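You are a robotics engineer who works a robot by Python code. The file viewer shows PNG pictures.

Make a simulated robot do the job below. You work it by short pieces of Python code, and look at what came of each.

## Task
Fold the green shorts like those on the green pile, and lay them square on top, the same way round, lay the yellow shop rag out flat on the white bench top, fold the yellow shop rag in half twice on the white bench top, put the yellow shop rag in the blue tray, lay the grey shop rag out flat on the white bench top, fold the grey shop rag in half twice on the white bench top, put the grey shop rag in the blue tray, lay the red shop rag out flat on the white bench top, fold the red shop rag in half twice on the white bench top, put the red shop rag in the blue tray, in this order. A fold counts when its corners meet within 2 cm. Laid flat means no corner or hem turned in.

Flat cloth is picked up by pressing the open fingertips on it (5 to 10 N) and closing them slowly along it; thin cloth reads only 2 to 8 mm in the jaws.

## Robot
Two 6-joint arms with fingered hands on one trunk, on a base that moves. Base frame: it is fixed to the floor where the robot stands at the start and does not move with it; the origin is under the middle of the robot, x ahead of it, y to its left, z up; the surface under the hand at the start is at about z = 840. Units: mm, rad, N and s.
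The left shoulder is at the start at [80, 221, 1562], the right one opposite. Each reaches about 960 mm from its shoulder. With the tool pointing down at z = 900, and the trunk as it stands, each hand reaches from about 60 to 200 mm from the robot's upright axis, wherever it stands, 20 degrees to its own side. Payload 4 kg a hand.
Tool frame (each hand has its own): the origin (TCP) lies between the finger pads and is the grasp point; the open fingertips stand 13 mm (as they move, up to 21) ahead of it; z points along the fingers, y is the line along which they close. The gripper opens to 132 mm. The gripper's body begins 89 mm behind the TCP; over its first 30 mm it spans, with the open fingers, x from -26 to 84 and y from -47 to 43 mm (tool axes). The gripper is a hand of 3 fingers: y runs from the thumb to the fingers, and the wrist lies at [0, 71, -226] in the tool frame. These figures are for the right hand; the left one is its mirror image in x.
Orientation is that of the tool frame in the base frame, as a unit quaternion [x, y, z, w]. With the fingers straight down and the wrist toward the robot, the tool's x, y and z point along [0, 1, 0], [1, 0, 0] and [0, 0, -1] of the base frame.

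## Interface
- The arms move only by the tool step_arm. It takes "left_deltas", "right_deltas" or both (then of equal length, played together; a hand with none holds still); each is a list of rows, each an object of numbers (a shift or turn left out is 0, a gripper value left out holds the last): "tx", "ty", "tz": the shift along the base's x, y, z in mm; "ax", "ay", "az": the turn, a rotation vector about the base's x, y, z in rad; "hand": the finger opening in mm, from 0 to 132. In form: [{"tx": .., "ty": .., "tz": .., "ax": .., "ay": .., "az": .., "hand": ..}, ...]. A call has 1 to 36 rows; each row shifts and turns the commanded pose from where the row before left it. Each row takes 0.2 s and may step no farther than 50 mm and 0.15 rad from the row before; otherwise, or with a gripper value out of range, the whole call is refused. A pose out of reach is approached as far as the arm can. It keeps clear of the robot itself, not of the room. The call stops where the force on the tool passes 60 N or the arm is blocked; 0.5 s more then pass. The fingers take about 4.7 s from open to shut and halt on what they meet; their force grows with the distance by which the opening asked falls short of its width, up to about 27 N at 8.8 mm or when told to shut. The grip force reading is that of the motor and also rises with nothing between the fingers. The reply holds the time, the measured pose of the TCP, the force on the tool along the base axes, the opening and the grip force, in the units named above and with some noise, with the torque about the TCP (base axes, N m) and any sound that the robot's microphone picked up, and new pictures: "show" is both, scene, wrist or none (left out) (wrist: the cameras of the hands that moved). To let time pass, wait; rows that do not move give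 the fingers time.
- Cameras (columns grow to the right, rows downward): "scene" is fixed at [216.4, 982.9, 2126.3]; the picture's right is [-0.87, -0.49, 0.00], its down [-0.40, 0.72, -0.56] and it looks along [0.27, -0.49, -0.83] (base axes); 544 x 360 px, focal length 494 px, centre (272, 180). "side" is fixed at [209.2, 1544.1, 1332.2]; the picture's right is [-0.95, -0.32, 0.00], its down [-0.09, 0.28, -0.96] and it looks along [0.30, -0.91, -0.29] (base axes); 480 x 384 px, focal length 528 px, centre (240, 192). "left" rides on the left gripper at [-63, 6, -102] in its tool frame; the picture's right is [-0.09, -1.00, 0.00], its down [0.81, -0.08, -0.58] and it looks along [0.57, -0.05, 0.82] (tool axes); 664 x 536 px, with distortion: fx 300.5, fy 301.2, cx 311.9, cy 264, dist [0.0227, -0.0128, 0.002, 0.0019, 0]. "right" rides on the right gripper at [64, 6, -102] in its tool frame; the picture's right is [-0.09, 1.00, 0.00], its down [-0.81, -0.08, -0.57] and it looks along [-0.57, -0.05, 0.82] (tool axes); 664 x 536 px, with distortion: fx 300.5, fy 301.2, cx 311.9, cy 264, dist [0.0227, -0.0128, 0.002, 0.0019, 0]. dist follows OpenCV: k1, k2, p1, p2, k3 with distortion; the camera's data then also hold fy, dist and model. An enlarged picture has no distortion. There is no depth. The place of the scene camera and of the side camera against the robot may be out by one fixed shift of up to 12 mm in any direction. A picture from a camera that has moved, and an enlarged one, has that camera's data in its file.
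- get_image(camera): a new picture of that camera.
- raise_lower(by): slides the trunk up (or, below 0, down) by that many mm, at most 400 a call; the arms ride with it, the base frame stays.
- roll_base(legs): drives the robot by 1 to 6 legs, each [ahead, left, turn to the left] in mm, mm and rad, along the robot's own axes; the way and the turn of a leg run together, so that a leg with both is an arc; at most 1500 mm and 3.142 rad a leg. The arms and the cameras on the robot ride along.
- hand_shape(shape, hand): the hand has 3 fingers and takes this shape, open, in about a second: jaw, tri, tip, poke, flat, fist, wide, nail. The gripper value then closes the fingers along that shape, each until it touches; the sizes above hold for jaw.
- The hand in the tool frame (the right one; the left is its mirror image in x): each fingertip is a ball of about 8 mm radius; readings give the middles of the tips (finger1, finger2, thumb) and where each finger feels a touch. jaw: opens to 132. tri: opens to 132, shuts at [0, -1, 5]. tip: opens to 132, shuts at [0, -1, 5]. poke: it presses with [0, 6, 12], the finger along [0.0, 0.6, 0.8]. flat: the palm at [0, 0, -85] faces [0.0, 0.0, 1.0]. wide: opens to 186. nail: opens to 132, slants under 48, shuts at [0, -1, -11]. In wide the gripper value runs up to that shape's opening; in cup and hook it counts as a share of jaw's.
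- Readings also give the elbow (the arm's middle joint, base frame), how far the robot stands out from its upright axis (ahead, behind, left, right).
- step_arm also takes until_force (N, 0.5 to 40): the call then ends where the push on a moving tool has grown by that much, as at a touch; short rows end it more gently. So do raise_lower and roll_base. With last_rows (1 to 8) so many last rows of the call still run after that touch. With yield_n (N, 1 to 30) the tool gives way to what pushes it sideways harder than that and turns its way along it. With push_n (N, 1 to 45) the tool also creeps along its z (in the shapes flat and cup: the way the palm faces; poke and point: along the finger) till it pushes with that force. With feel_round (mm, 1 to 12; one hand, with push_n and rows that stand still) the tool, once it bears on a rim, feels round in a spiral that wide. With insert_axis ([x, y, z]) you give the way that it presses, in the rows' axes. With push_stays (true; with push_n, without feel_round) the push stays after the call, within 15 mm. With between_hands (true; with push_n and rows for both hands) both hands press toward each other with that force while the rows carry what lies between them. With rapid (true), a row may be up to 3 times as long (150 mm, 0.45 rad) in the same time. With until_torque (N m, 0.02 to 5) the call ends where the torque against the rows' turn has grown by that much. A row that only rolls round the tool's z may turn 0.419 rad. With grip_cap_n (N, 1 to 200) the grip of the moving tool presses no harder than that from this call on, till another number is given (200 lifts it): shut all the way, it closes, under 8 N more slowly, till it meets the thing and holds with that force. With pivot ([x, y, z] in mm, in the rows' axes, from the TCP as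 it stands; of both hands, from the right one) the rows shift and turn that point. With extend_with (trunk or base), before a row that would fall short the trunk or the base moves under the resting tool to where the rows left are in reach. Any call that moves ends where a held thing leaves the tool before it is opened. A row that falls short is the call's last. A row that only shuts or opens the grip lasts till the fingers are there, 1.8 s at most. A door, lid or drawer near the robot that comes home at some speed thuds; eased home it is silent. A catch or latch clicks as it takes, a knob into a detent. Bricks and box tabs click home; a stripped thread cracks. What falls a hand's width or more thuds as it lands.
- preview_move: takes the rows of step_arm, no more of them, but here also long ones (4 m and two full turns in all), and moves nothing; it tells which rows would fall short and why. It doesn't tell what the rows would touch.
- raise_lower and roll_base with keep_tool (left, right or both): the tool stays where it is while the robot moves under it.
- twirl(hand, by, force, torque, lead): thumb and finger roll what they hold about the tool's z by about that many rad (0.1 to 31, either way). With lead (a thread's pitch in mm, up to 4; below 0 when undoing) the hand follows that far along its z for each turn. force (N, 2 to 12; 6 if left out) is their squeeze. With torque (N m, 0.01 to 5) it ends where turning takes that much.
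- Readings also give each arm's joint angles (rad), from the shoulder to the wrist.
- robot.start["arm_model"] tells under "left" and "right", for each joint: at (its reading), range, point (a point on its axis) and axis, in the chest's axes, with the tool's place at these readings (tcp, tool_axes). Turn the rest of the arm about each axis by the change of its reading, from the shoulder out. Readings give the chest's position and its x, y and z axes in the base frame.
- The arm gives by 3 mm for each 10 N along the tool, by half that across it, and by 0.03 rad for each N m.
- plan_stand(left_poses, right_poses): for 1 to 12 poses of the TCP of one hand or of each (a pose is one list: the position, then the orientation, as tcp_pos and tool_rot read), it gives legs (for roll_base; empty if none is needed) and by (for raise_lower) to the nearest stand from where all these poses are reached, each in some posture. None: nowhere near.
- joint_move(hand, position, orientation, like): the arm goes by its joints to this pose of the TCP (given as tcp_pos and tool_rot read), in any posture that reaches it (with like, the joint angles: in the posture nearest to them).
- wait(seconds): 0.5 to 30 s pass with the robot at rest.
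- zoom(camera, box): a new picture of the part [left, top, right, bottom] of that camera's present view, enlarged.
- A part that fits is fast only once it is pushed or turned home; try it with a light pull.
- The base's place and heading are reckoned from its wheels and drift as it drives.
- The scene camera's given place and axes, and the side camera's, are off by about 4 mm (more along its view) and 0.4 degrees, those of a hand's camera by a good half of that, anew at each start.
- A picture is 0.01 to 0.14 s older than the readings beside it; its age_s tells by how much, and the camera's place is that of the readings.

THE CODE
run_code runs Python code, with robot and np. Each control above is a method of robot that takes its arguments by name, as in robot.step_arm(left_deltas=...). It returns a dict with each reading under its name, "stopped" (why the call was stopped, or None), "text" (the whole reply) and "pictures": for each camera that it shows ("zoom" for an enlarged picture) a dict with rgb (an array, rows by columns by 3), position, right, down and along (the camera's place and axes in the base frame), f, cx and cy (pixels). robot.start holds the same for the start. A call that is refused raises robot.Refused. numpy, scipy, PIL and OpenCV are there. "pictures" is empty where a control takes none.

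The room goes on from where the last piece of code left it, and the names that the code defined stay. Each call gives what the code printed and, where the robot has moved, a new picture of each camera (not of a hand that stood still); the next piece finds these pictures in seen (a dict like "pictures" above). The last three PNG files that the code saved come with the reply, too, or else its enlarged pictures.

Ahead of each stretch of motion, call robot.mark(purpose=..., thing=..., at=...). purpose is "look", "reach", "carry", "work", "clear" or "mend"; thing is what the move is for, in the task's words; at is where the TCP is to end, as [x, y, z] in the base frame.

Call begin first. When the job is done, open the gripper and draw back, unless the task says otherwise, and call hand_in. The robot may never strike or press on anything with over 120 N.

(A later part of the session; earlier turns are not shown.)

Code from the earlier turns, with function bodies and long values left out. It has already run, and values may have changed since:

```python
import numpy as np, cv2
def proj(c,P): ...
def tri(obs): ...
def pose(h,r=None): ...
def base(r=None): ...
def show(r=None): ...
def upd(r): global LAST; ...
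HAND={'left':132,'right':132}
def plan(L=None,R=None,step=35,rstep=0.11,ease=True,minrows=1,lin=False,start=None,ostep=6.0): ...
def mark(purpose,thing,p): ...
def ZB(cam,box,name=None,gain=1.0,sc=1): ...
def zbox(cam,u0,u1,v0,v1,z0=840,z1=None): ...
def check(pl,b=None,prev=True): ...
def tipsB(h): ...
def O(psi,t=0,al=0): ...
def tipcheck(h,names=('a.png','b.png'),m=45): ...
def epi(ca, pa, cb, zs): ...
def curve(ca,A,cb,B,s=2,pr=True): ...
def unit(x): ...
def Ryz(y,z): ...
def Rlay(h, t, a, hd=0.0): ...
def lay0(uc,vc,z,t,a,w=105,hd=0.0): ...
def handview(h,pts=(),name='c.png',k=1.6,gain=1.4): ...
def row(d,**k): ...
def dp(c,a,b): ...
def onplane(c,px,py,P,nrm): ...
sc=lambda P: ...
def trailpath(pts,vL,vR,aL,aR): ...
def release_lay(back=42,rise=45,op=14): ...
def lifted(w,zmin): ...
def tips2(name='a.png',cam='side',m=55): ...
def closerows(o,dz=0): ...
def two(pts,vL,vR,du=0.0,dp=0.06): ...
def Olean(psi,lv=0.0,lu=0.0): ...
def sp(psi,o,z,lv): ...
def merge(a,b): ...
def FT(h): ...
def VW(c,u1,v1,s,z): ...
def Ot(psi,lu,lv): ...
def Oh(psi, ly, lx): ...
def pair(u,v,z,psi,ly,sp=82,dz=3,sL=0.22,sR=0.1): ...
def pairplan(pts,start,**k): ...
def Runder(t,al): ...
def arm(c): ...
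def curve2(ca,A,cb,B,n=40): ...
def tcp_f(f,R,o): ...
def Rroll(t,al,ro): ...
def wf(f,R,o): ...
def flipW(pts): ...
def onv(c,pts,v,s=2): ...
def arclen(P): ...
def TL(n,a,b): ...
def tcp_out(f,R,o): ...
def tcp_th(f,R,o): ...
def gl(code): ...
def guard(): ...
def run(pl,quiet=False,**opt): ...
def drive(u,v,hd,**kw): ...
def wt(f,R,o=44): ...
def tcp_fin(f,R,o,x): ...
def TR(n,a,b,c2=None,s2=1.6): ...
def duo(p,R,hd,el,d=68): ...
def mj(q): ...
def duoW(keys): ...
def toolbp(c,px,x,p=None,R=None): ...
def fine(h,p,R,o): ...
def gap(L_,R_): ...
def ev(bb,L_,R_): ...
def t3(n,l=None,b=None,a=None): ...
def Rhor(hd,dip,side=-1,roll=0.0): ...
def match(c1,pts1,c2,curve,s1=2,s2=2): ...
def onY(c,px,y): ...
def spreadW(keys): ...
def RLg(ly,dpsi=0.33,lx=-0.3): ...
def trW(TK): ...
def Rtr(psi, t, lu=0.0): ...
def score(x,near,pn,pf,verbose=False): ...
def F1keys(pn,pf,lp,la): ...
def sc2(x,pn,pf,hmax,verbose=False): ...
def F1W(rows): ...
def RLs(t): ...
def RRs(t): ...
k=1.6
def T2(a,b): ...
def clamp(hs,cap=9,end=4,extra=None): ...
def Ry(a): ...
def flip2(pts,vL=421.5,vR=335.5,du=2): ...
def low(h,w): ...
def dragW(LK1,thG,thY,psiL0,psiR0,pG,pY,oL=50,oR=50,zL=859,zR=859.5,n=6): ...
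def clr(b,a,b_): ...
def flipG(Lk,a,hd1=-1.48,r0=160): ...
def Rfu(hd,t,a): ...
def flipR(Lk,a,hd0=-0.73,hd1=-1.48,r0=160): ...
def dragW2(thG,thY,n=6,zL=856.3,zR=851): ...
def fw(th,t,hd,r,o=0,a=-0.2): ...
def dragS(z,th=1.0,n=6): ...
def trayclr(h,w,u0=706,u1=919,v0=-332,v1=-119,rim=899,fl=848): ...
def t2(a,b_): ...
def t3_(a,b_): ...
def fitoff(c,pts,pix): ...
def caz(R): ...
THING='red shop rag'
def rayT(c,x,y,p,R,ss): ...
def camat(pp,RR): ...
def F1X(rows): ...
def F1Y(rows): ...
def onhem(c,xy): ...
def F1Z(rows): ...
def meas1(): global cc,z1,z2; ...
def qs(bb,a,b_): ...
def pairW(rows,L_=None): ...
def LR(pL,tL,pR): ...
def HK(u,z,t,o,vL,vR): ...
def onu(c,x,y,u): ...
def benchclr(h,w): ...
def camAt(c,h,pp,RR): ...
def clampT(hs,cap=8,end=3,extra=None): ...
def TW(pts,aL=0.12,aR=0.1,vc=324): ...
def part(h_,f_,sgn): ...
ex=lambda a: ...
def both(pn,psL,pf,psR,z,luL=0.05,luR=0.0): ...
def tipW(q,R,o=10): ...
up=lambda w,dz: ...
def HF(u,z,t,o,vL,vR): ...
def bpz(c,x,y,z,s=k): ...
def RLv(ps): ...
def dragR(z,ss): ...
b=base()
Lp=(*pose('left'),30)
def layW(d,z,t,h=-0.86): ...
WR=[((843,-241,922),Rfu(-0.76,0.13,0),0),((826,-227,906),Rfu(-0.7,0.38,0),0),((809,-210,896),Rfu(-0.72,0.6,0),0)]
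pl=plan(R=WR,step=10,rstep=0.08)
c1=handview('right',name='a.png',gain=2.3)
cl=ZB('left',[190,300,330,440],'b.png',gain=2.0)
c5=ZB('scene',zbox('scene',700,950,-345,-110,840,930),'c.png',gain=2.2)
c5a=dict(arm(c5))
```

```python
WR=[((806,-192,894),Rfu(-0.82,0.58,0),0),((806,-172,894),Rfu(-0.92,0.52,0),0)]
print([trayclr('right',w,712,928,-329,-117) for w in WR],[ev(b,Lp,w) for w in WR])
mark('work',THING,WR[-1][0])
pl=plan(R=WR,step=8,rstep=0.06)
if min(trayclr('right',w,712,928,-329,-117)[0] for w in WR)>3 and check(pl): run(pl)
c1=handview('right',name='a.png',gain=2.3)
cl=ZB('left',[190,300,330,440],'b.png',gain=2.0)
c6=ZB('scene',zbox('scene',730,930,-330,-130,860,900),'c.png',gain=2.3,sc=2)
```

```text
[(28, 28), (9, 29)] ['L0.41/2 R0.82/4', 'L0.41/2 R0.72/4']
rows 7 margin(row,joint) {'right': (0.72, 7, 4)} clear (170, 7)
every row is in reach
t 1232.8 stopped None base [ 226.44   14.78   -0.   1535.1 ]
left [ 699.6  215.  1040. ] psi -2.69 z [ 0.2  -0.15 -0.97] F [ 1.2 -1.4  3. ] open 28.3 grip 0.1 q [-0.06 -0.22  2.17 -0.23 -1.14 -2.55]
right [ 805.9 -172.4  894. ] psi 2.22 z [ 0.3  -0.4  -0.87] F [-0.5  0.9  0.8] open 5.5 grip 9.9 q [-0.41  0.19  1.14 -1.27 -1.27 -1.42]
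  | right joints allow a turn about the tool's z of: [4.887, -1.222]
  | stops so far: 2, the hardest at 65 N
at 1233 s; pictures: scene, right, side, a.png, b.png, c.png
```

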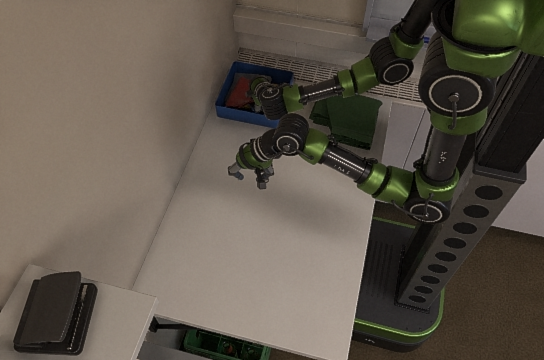

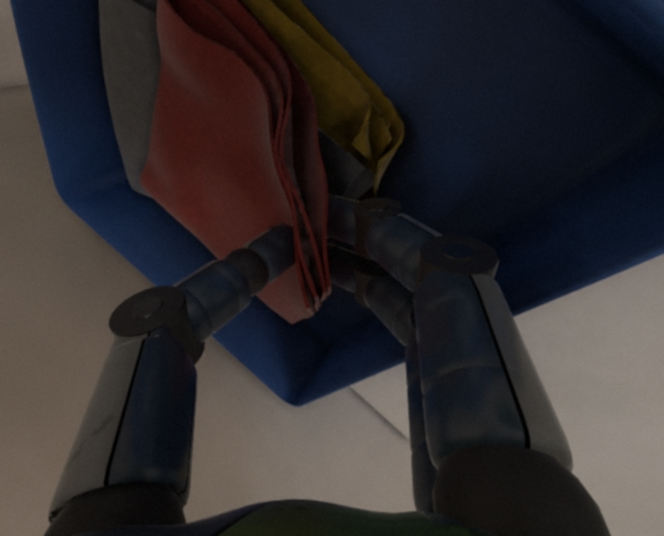

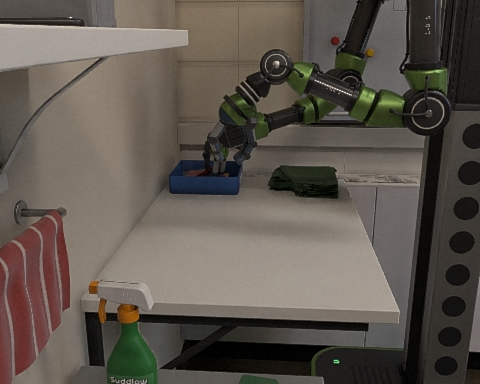

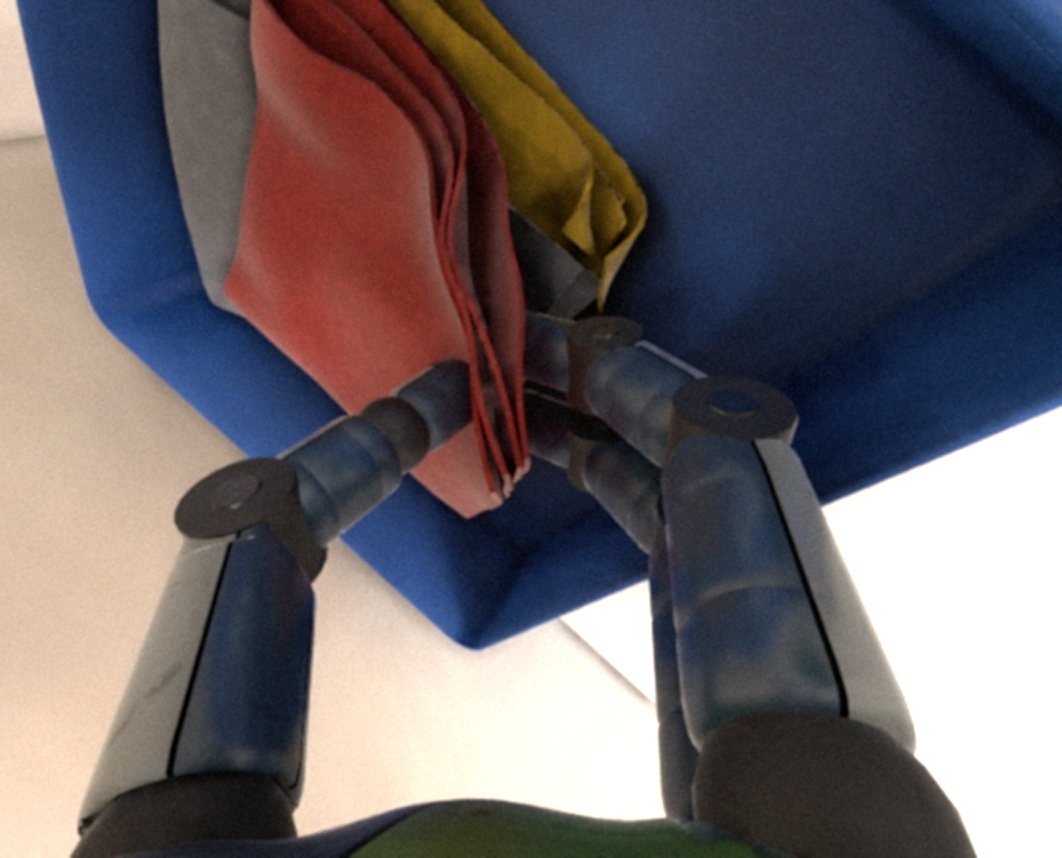

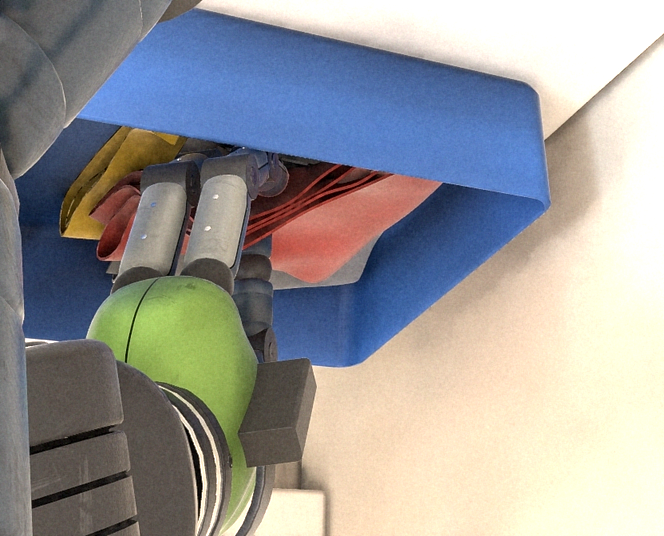

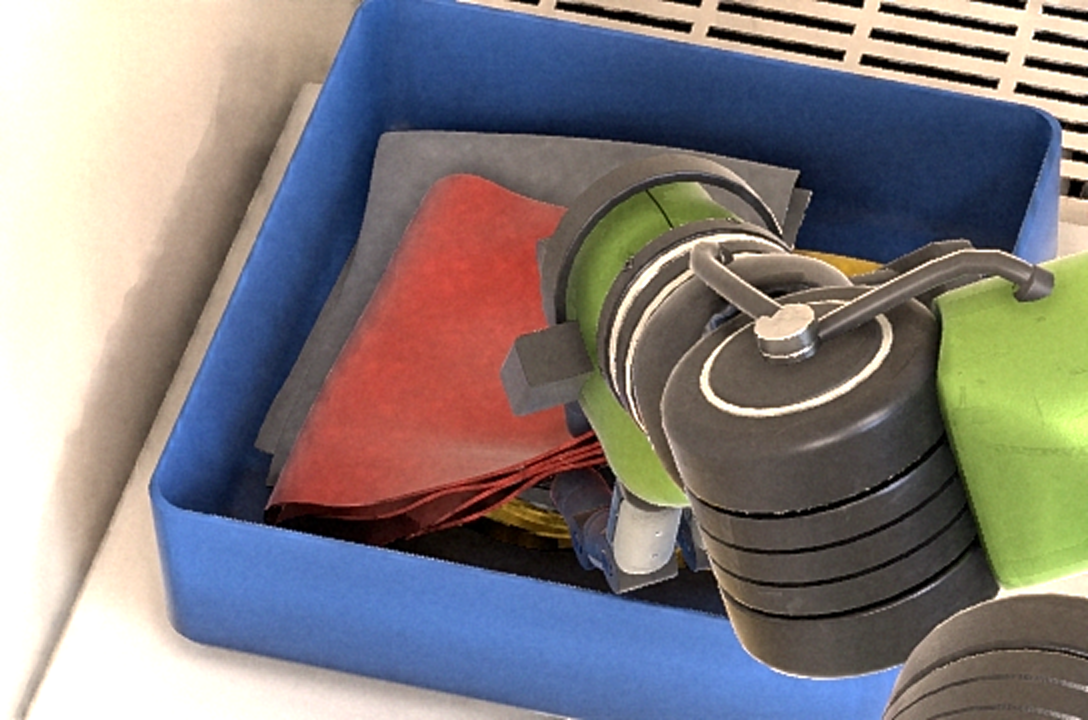

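```python
c6a=dict(arm(c6));c6a['position']=c6a['position']+np.array([9,6,0.])
print('tail',tri([(c1,225/k,292/k),(c6a,455/2,176/2)]),tri([(c1,225/k,292/k),(cl,322,284)]))
print('left wing',tri([(c1,468/k,518/k),(c6a,266/2,518/2)]))
print('lower wing',[bpz(cl,90,215,z,s=1) for z in(866,872)],'upper wing',[bpz(cl,99,258,z,s=1) for z in(876,882,888)])
print('yellow top tip',bpz(c1,563,228,864),'2nd',bpz(c1,627,222,866),'grey tips',bpz(c1,583,268,862),bpz(c1,600,277,860))
cs=ZB('side',zbox('side',740,930,-335,-130,860,925),'b.png',gain=2.1,sc=2)
z1=ZB('right',[140,0,420,230],'a.png',gain=2.9)
cl2=ZB('left',[195,325,255,375],'c.png',gain=2.6)
```

```text
tail (array([ 886.9, -287. ,  872.9]), [0.3, 0.3]) (array([ 890.5, -289.8,  870.8]), [0.0, 0.0])
left wing (array([ 905.7, -150.9,  862.3]), [1.3, 1.3])
lower wing [array([ 759.4, -258.9,  866. ]), array([ 756.9, -246.3,  872. ])] upper wing [array([ 771.6, -281.6,  876. ]), array([ 768.6, -267.9,  882. ]), array([ 765.6, -254.2,  888. ])]
yellow top tip [ 777.5 -188.6  864. ] 2nd [ 765.5 -176.8  866. ] grey tips [ 782.9 -178.8  862. ] [ 782.6 -174.   860. ]
at 1233 s; pictures: b.png, a.png, c.png
```

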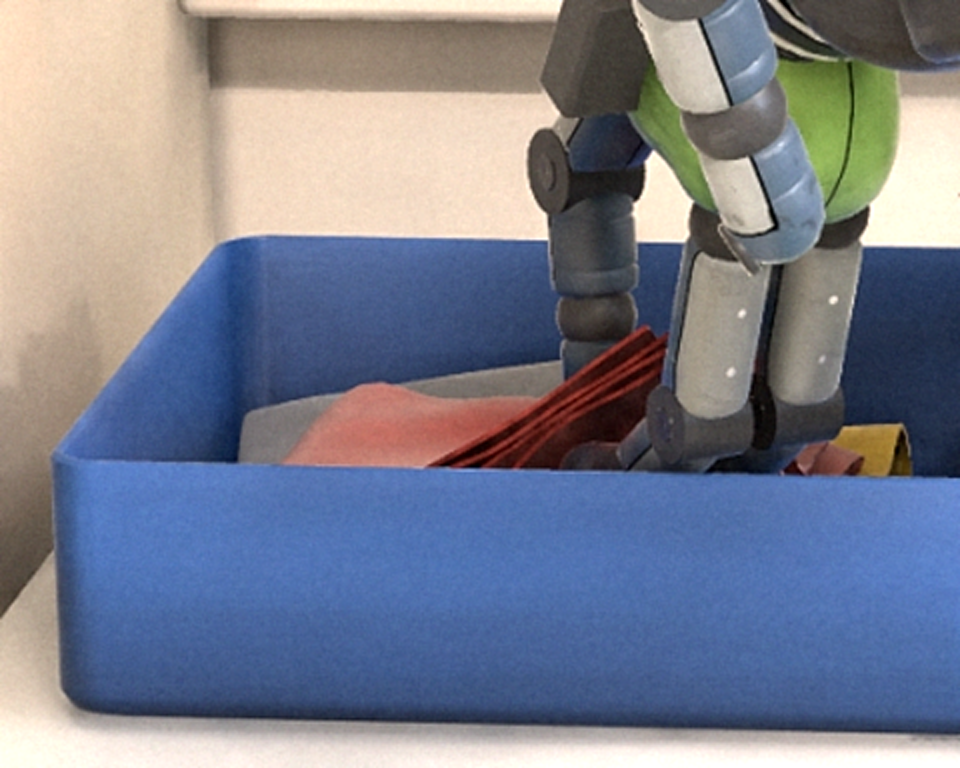

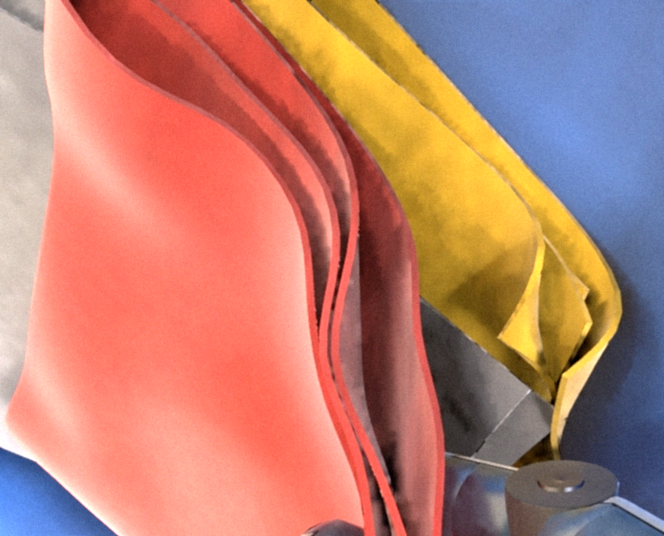

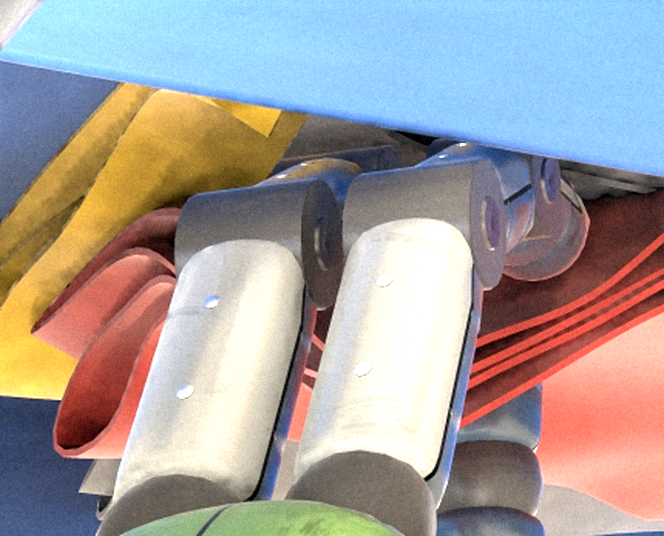

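```python
print(tipsB('right').round(1))
W0=[wf((811,-168,882.5),Rfu(-0.92,0.56,0),5.5)]
W1=[wf((810,-168,882),Rfu(-0.92,0.56,0),22)]
W2=[wf((800,-162,881.5),Rfu(-0.85,0.5,0),28),wf((787,-156,882),Rfu(-0.72,0.42,0),32),wf((772,-152,884),Rfu(-0.6,0.35,0),34),wf((760,-150,892),Rfu(-0.55,0.3,0),34),wf((752,-145,925),Rfu(-0.55,0.28,0),34)]
Y=np.array([[778,-189,866],[766,-178,868],[772,-176,870]])
for w in W0+W1+W2:
    f,r_=fine('right',np.array(w[0]),w[1],w[2])
    m=f[:,2]<930
    # distance to left rim edge line
    dr=(np.hypot(np.maximum(-117-f[m,1],0),np.maximum(f[m,2]-898,0))-r_[m]).min()
    dy=(np.linalg.norm(f[:,None]-Y[None],axis=2)-r_[:,None]).min()
    print(np.round(w[0]),ev(b,Lp,w),trayclr('right',w,712,928,-329,-117),round(dr,1),round(dy,1),'thumb',(w[0]+w[1]@np.array([0,-w[2]/2-9,4])).round(0))
```

```text
[[ 793.  -175.   884.6]
 [ 812.  -160.2  884. ]
 [ 811.1 -180.1  896.5]]
[ 815. -173.  893.] L0.41/2 R0.61/4 (5, 26) 3.2 20.5 thumb [ 822. -183.  896.]
[ 818. -179.  897.] L0.41/2 R0.64/4 (8, 25) 5.4 19.7 thumb [ 830. -194.  904.]
[ 811. -175.  897.] L0.41/2 R0.81/4 (5, 25) 5.2 14.3 thumb [ 826. -192.  904.]
[ 802. -169.  897.] L0.41/2 R0.96/4 (4, 25) 4.4 8.8 thumb [ 821. -186.  903.]
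[ 790. -165.  897.] L0.41/2 R1.05/4 (4, 27) 4.2 11.8 thumb [ 812. -179.  903.]
[ 780. -162.  904.] L0.41/2 R0.99/5 (6, 35) 5.8 23.1 thumb [ 802. -176.  908.]
[ 772. -157.  937.] L0.41/2 R0.95/2 (99, 68) 23.6 55.3 thumb [ 794. -171.  940.]
at 1233 s; pictures: none, as the robot has not moved
```

```python
W0=[wf((811,-170,882.5),Rfu(-0.92,0.56,0),5.5)];W0=[(W0[0][0],W0[0][1],0)]
pl=plan(R=W0,step=5,rstep=0.05)
if check(pl):
    run(pl,quiet=True)
    mark('clear',THING,(772,-159,937))
    pR,RR_=pose('right');d=-RR_[:,1]*(22-5.5)/2
    r=upd(robot.step_arm(right_deltas=[row(d/3,hand=11),row(d/3,hand=16.5),row(d/3,hand=22),{}]));HAND['right']=22;show();print(tipsB('right').round(1))
    W2=[wf((800,-164,881.5),Rfu(-0.85,0.5,0),28),wf((787,-158,882),Rfu(-0.72,0.42,0),32),wf((772,-154,884),Rfu(-0.6,0.35,0),34),wf((761,-152,889),Rfu(-0.55,0.3,0),34)]
    pl=plan(R=W2,step=8,rstep=0.06)
    if check(pl): run(pl)
c1=handview('right',name='a.png',gain=2.4)
cl=ZB('left',[190,300,330,440],'b.png',gain=2.0)
c6=ZB('scene',zbox('scene',730,930,-330,-130,860,900),'c.png',gain=2.3,sc=2)
```

```text
rows 2 margin(row,joint) {'right': (0.62, 2, 4)} clear (169, 2)
every row is in reach
t 1234.6 stopped None base [ 226.32   14.7    -0.   1535.1 ]
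left [ 699.5  214.9 1040.1] psi -2.69 z [ 0.2  -0.15 -0.97] F [ 1.  -0.2  2.8] open 28.3 grip 0.0 q [-0.06 -0.22  2.17 -0.23 -1.14 -2.55]
right [ 818.8 -180.5  897.2] psi 2.22 z [ 0.32 -0.42 -0.85] F [-0.8  1.4  0.7] open 21.6 grip 0.1 q [-0.4   0.22  1.09 -1.32 -1.25 -1.39]
  | right joints allow a turn about the tool's z of: [4.887, -1.222]
  | stops so far: 2, the hardest at 65 N
[[ 801.7 -176.9  882.3]
 [ 819.5 -162.3  882.8]
 [ 830.5 -195.7  905. ]]
rows 10 margin(row,joint) {'right': (0.64, 0, 4)} clear (174, 0)
every row is in reach
t 1237.0 stopped None base [ 225.93   14.39   -0.   1535.1 ]
left [ 699.5  214.8 1040.2] psi -2.69 z [ 0.2  -0.15 -0.97] F [ 1.3 -1.1  2.5] open 28.3 grip 0.1 q [-0.06 -0.22  2.17 -0.23 -1.14 -2.55]
right [ 781.  -164.3  902. ] psi 2.59 z [ 0.25 -0.16 -0.95] F [-0.1  0.5  0.5] open 34.0 grip 0.1 q [-0.3   0.01  1.49 -0.91 -0.94 -1.94]
  | right joints allow a turn about the tool's z of: [5.411, -0.698]
  | stops so far: 2, the hardest at 65 N
at 1237 s; pictures: scene, right, side, a.png, b.png, c.png
```

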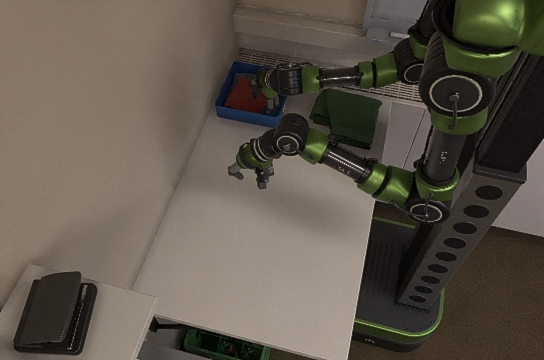

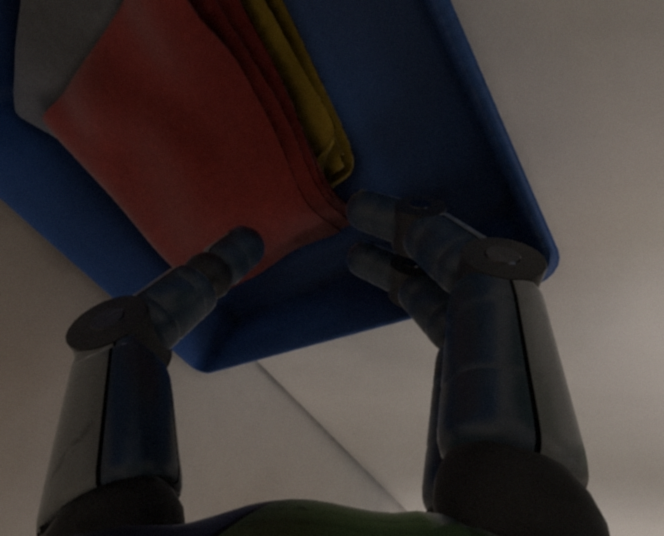

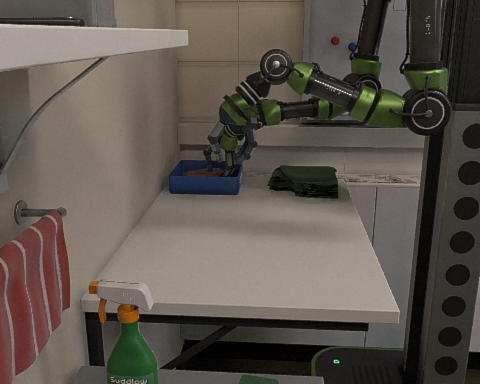

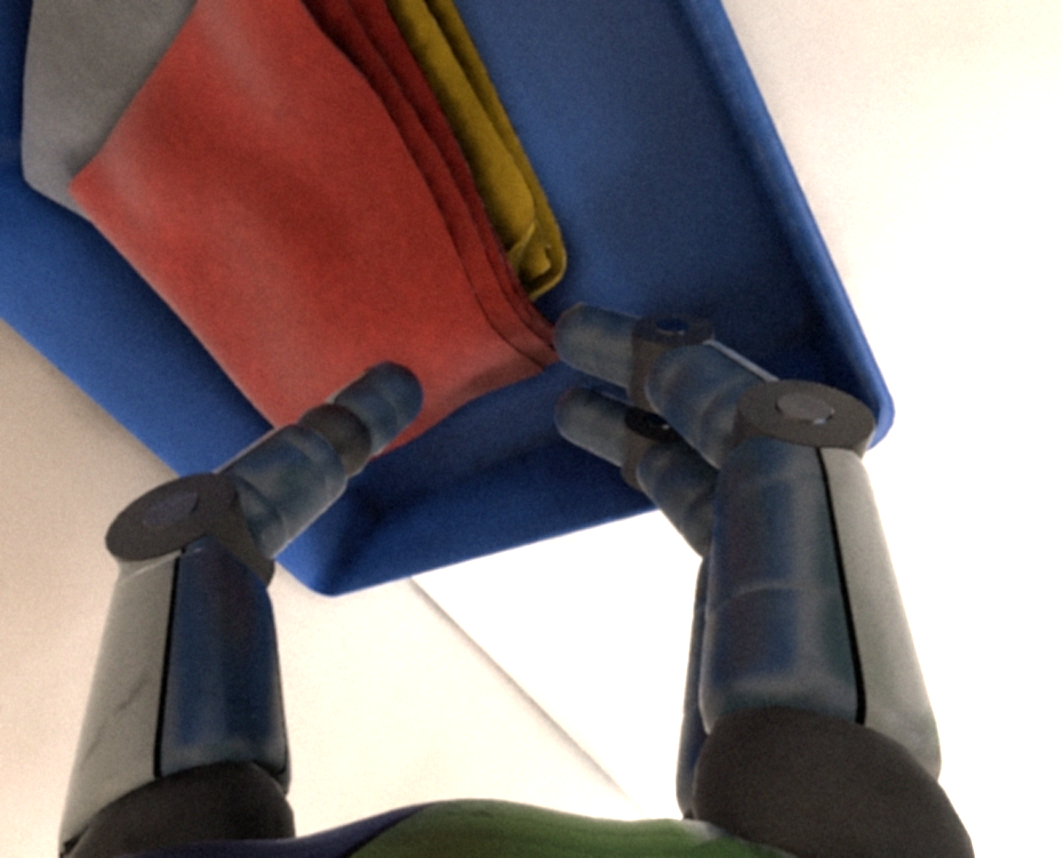

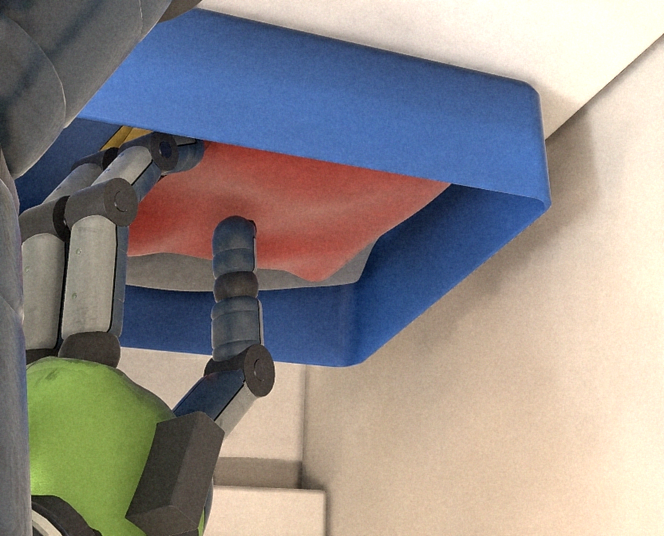

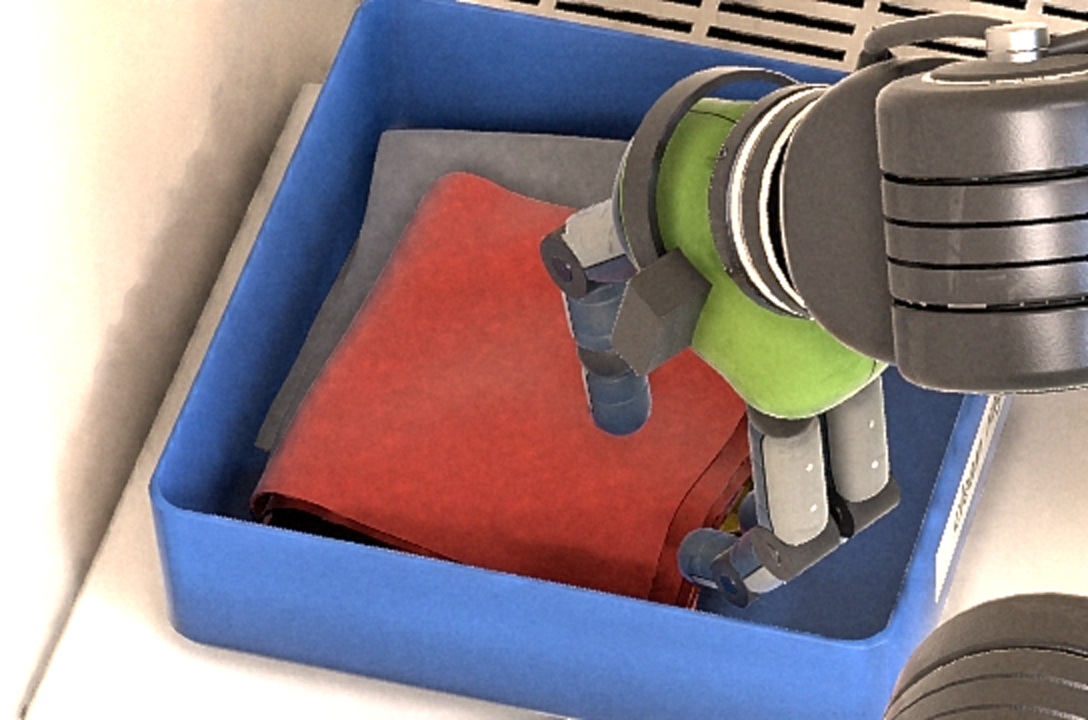

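```python
mark('clear',THING,(752,-122,975))
pl=plan(R=[((772,-158,935),Rfu(-0.55,0.27,0),36),((752,-122,975),Rfu(-0.55,0.2,0),40)],step=16)
if check(pl): run(pl)
c1=handview('right',name='a.png',gain=2.2)
q=proj(c1,np.array([782,-160,860.]));print(q)
z1=ZB('right',[int(q[0]-62),int(q[1]-55),int(q[0]+62),int(q[1]+45)],'b.png',gain=2.7)
c6=ZB('scene',zbox('scene',730,930,-330,-130,860,900),'c.png',gain=2.2,sc=2)
```

```text
rows 8 margin(row,joint) {'right': (0.79, 8, 4)} clear (191, 8)
every row is in reach
t 1238.9 stopped None base [ 225.98   14.58   -0.   1535.1 ]
left [ 699.6  214.9 1040.1] psi -2.69 z [ 0.2  -0.15 -0.97] F [ 1.2 -1.   2.2] open 28.3 grip 0.0 q [-0.06 -0.22  2.17 -0.23 -1.14 -2.55]
right [ 751.7 -121.9  975.1] psi 2.59 z [ 0.17 -0.11 -0.98] F [-0.5  0.5 -0.1] open 39.6 grip 0.1 q [-0.39 -0.01  1.76 -0.74 -1.22 -2.13]
  | right joints allow a turn about the tool's z of: [1.222, -0.698]
  | stops so far: 2, the hardest at 65 N
[279.64515306 137.52019645]
at 1239 s; pictures: scene, right, side, a.png, b.png, c.png
```

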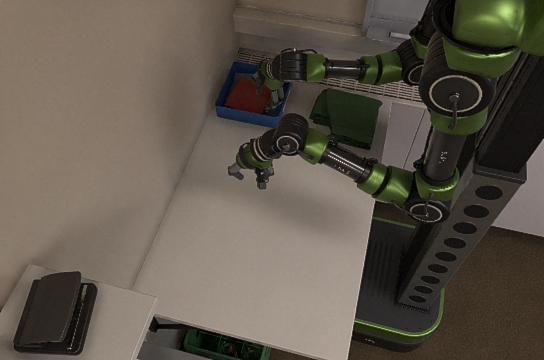

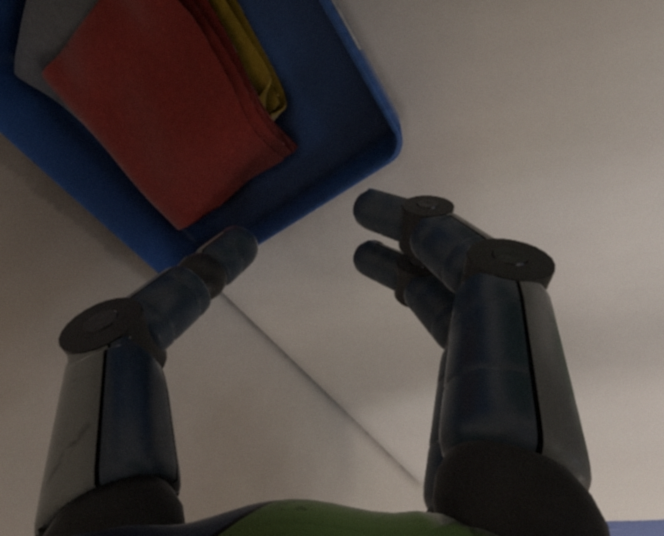

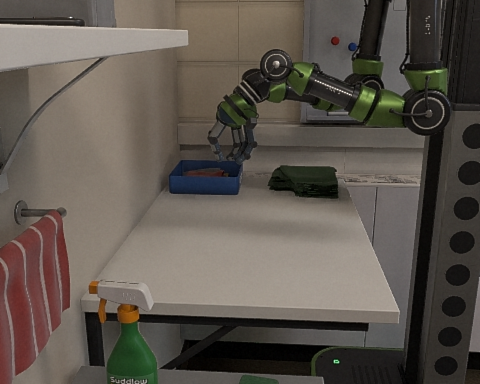

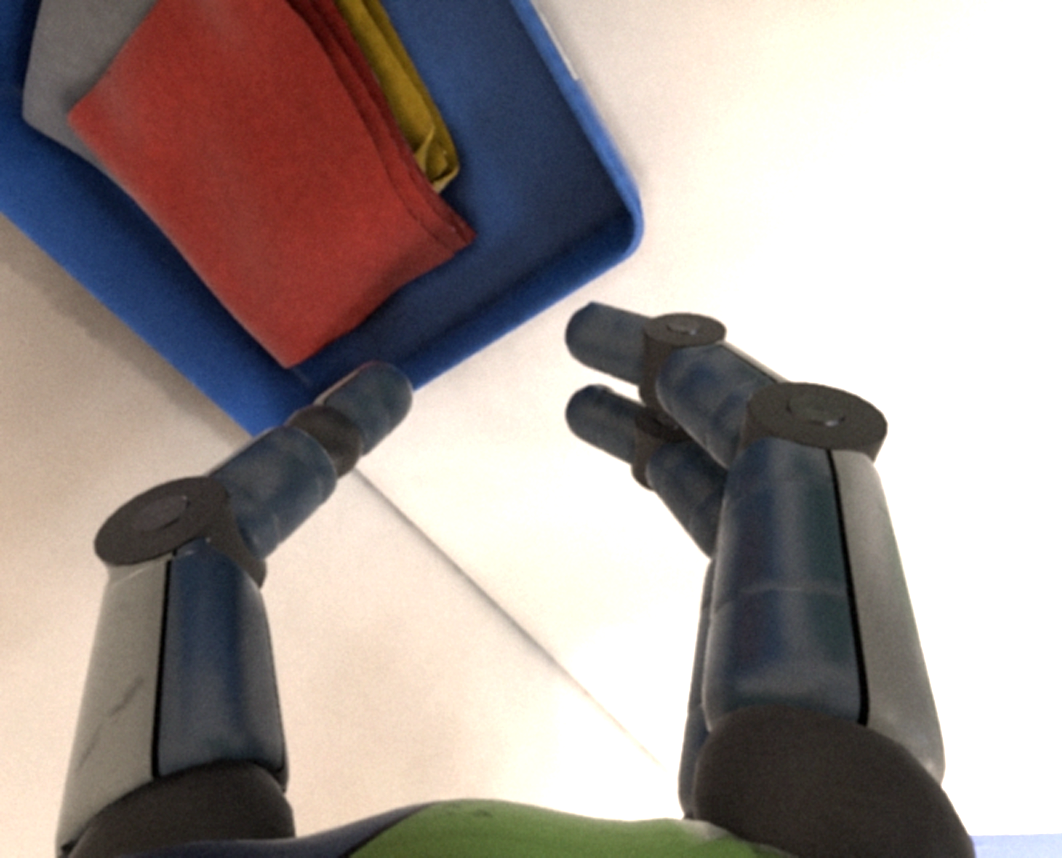

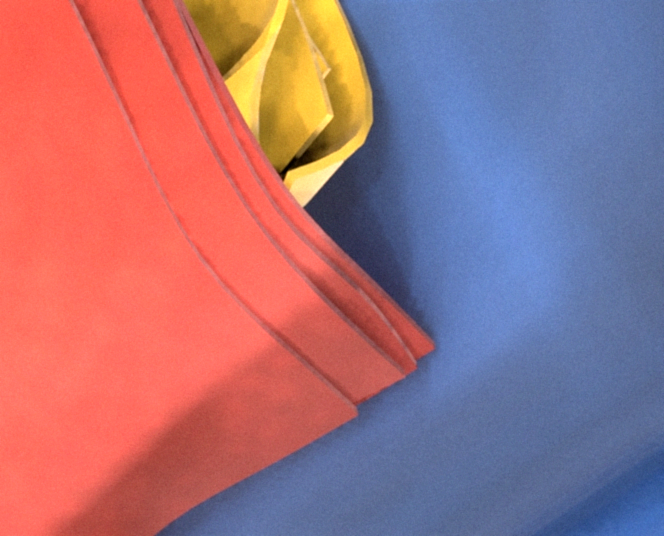

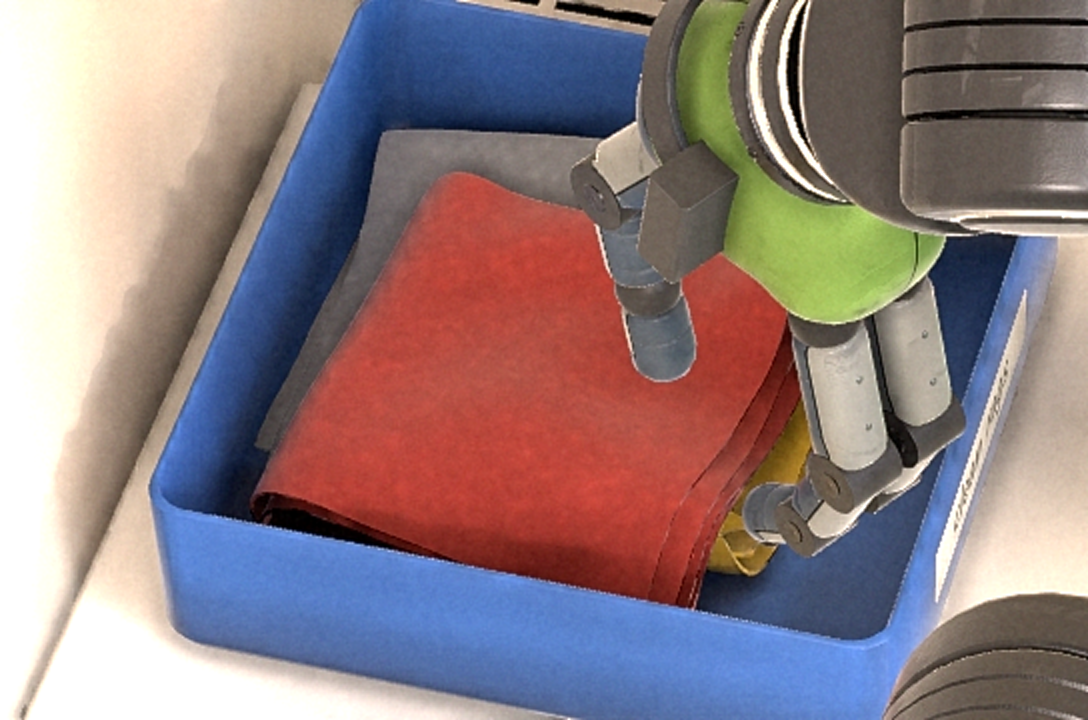

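```python
pts=[(357,412),(404,376),(415,368),(435,350)]
for zs in([860,858.5,857,855.5],[864,860,857,854]):
    P=[bpz(z1,x,y,z,s=1) for (x,y),z in zip(pts,zs)];print(P,round(np.linalg.norm(P[0]-P[3]),1))
z2=ZB('right',[245,65,305,125],'a.png',gain=2.5)
z4=ZB('scene',zbox('scene',745,800,-210,-150,850,880),'b.png',gain=2.3,sc=2)
cl=ZB('left',[190,310,320,400],'c.png',gain=2.2)
```

```text
[array([ 789.2, -146.9,  860. ]), array([ 781.2, -146.8,  858.5]), array([ 779.9, -146.7,  857. ]), array([ 776.6, -146.8,  855.5])] 13.4
[array([ 787.5, -147.2,  864. ]), array([ 780.6, -146.9,  860. ]), array([ 779.9, -146.7,  857. ]), array([ 777.2, -146.7,  854. ])] 14.4
at 1239 s; pictures: a.png, b.png, c.png
```

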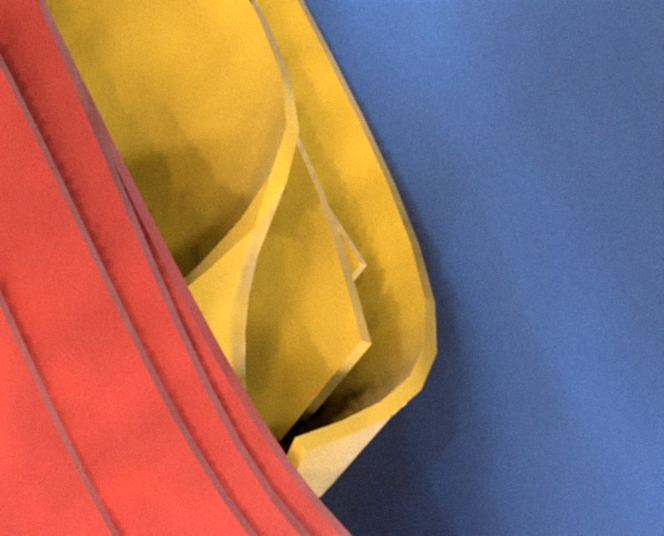

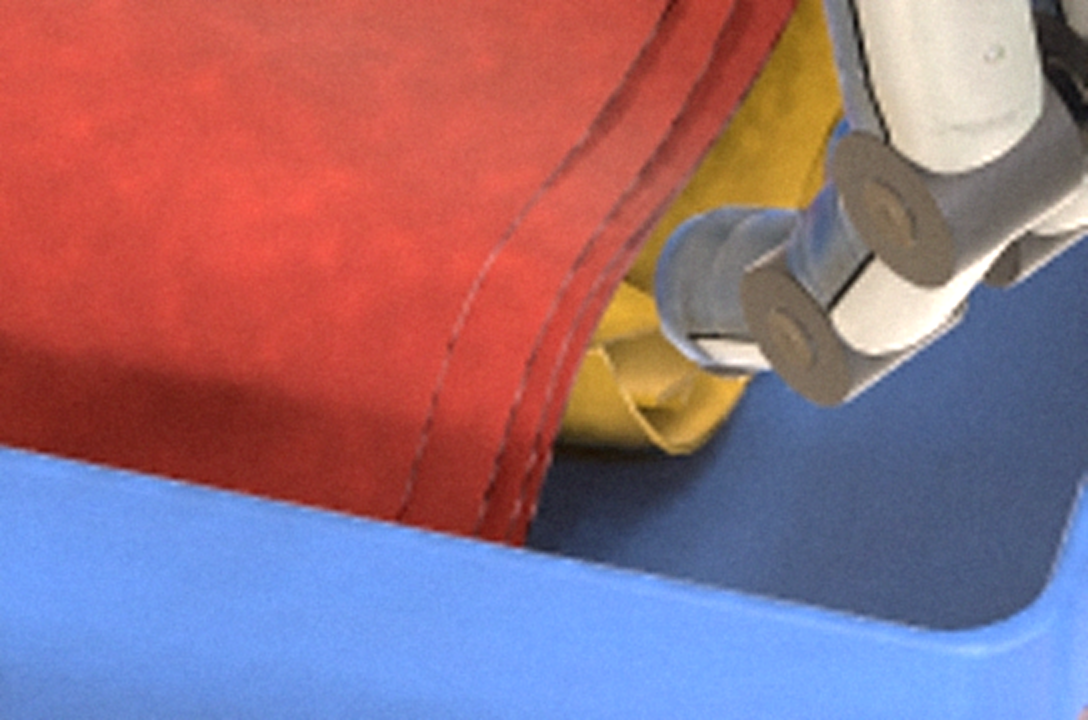

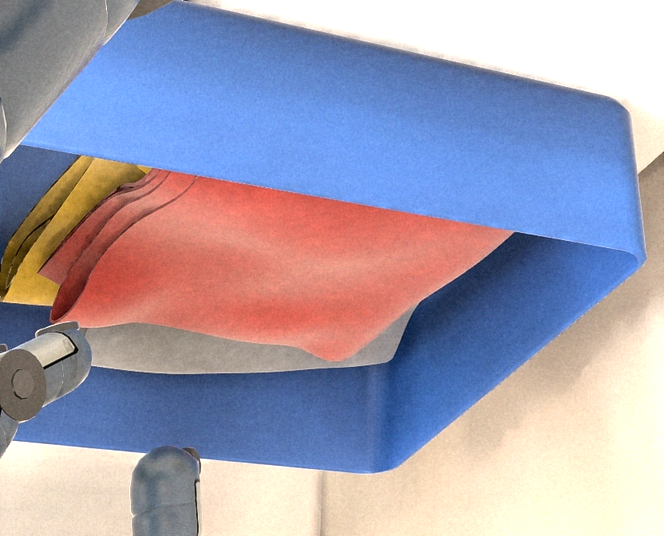

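```python
cl2=ZB('left',[190,335,235,385],'a.png',gain=2.5)
cs=ZB('side',zbox('side',740,810,-300,-230,860,900),'b.png',gain=2.2,sc=2)
c6=ZB('scene',zbox('scene',735,810,-310,-220,855,890),'c.png',gain=2.3,sc=2)
```

```text
at 1239 s; pictures: a.png, b.png, c.png
```

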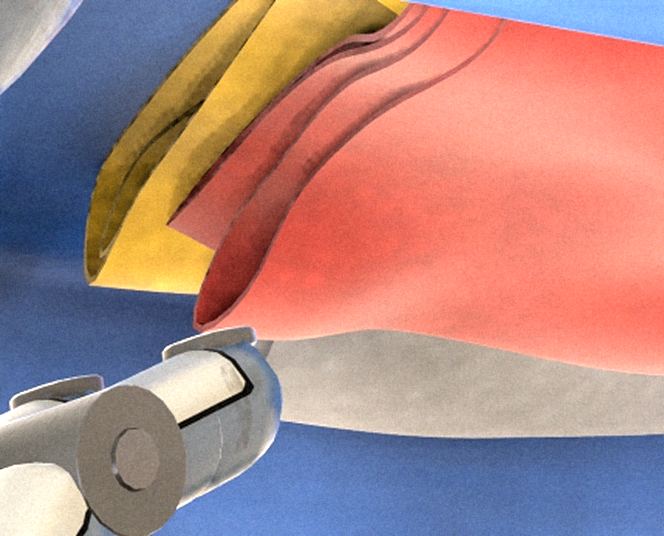

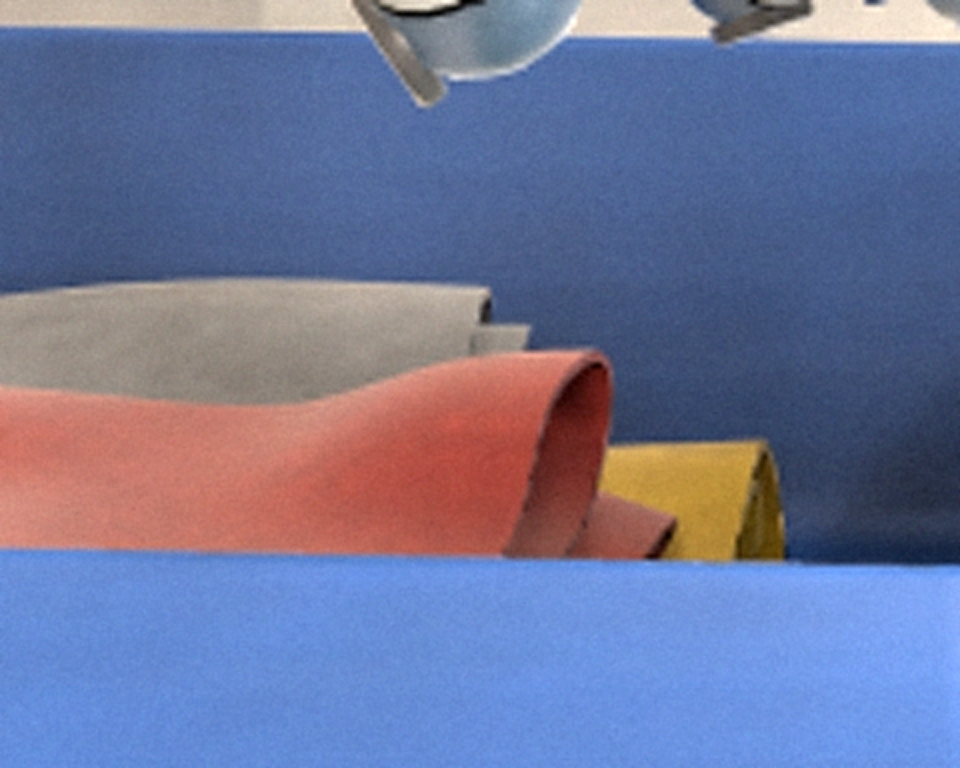

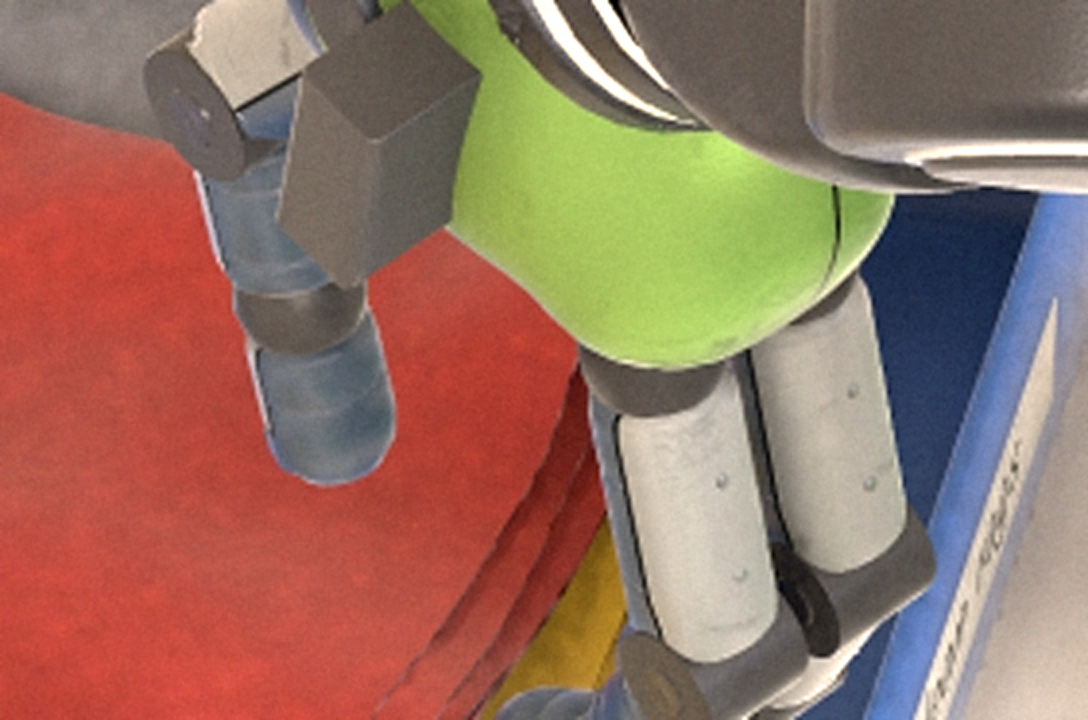

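```python
csa=dict(arm(cs))
g=tri([(csa,490/2,290/2),(cl,0,0)]) if 0 else None
for off in([0,0,0],[9,6,0],[9,6,-3],[9,6,3]):
    c_=dict(csa);c_['position']=csa['position']+np.array(off,float)
    a=tri([(c_,676/2,520/2),(cl2,167,222)]);b_=tri([(c_,600/2,354/2),(cl2,198,326)]);y_=tri([(c_,768/2,442/2),(cl2,90,286)])
    print(off,a,b_,round(np.linalg.norm(a[0]-b_[0]),1),'yellow',y_)
```

```text
[0, 0, 0] (array([ 752.1, -241.3,  872.4]), [3.7, 3.7]) (array([ 758.8, -234.9,  891.7]), [3.2, 3.2]) 21.4 yellow (array([ 744.7, -259.3,  876.4]), [4.3, 4.3])
[9, 6, 0] (array([ 760.9, -268. ,  861.6]), [0.2, 0.2]) (array([ 768.6, -266.2,  879.9]), [0.4, 0.4]) 19.9 yellow (array([ 753.5, -288.1,  865.2]), [0.4, 0.4])
[9, 6, -3] (array([ 762.7, -279.5,  855.8]), [0.5, 0.5]) (array([ 770.4, -277.7,  874.3]), [0.4, 0.4]) 20.1 yellow (array([ 755.2, -301. ,  859.1]), [1.1, 1.1])
[9, 6, 3] (array([ 759.2, -256.5,  867.4]), [0.9, 0.9]) (array([ 766.7, -254.6,  885.5]), [1.2, 1.2]) 19.7 yellow (array([ 751.7, -275.2,  871.4]), [0.3, 0.3])
at 1239 s; pictures: none, as the robot has not moved
```

```python
WR=[((715,-85,1020),Rfu(-0.5,0.22,0),60),((610,0,1070),Rfu(-0.45,0.3,0),90)]
WL=[((675,245,1055),Olean(-2.7,-0.15,0.22),58),((615,300,1070),Olean(-2.7,-0.15,0.3),90)]
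print([ev(base(),a,b_) for a,b_ in zip(WL,WR)])
pl=plan(L=WL,R=WR,step=25,rstep=0.1)
mark('clear',THING,WR[-1][0])
if check(pl): run(pl)
c6=ZB('scene',zbox('scene',700,930,-340,-110,850,900),'a.png',gain=2.0,sc=2)
c7=ZB('scene',zbox('scene',360,640,-330,-70,840,900),'b.png',gain=2.0,sc=2)
cs=ZB('side',zbox('side',350,950,-340,-100,840,930),'c.png',gain=1.6,sc=2)
```

```text
['L0.31/2 R0.65/2', 'L-0.03/5 R0.34/4']
rows 13 margin(row,joint) {'left': (-0.03, 13, 5), 'right': (0.34, 13, 4)} clear (138, 13)
left hand would fall short: row 12, 13 (row 12: the arm would meet the robot's body; short by 11.0 mm and 0.017 rad; no clear posture reaches the last pose from here; it does with the base 71.0 mm ahead and 71.0 to the left; it does with the tool turned by [-0.244, 0.017, -0.087] rad about the base axes; with extend_with the robot looks for a place from which the rows are in reach)
at 1239 s; pictures: scene, side, a.png, b.png, c.png
```

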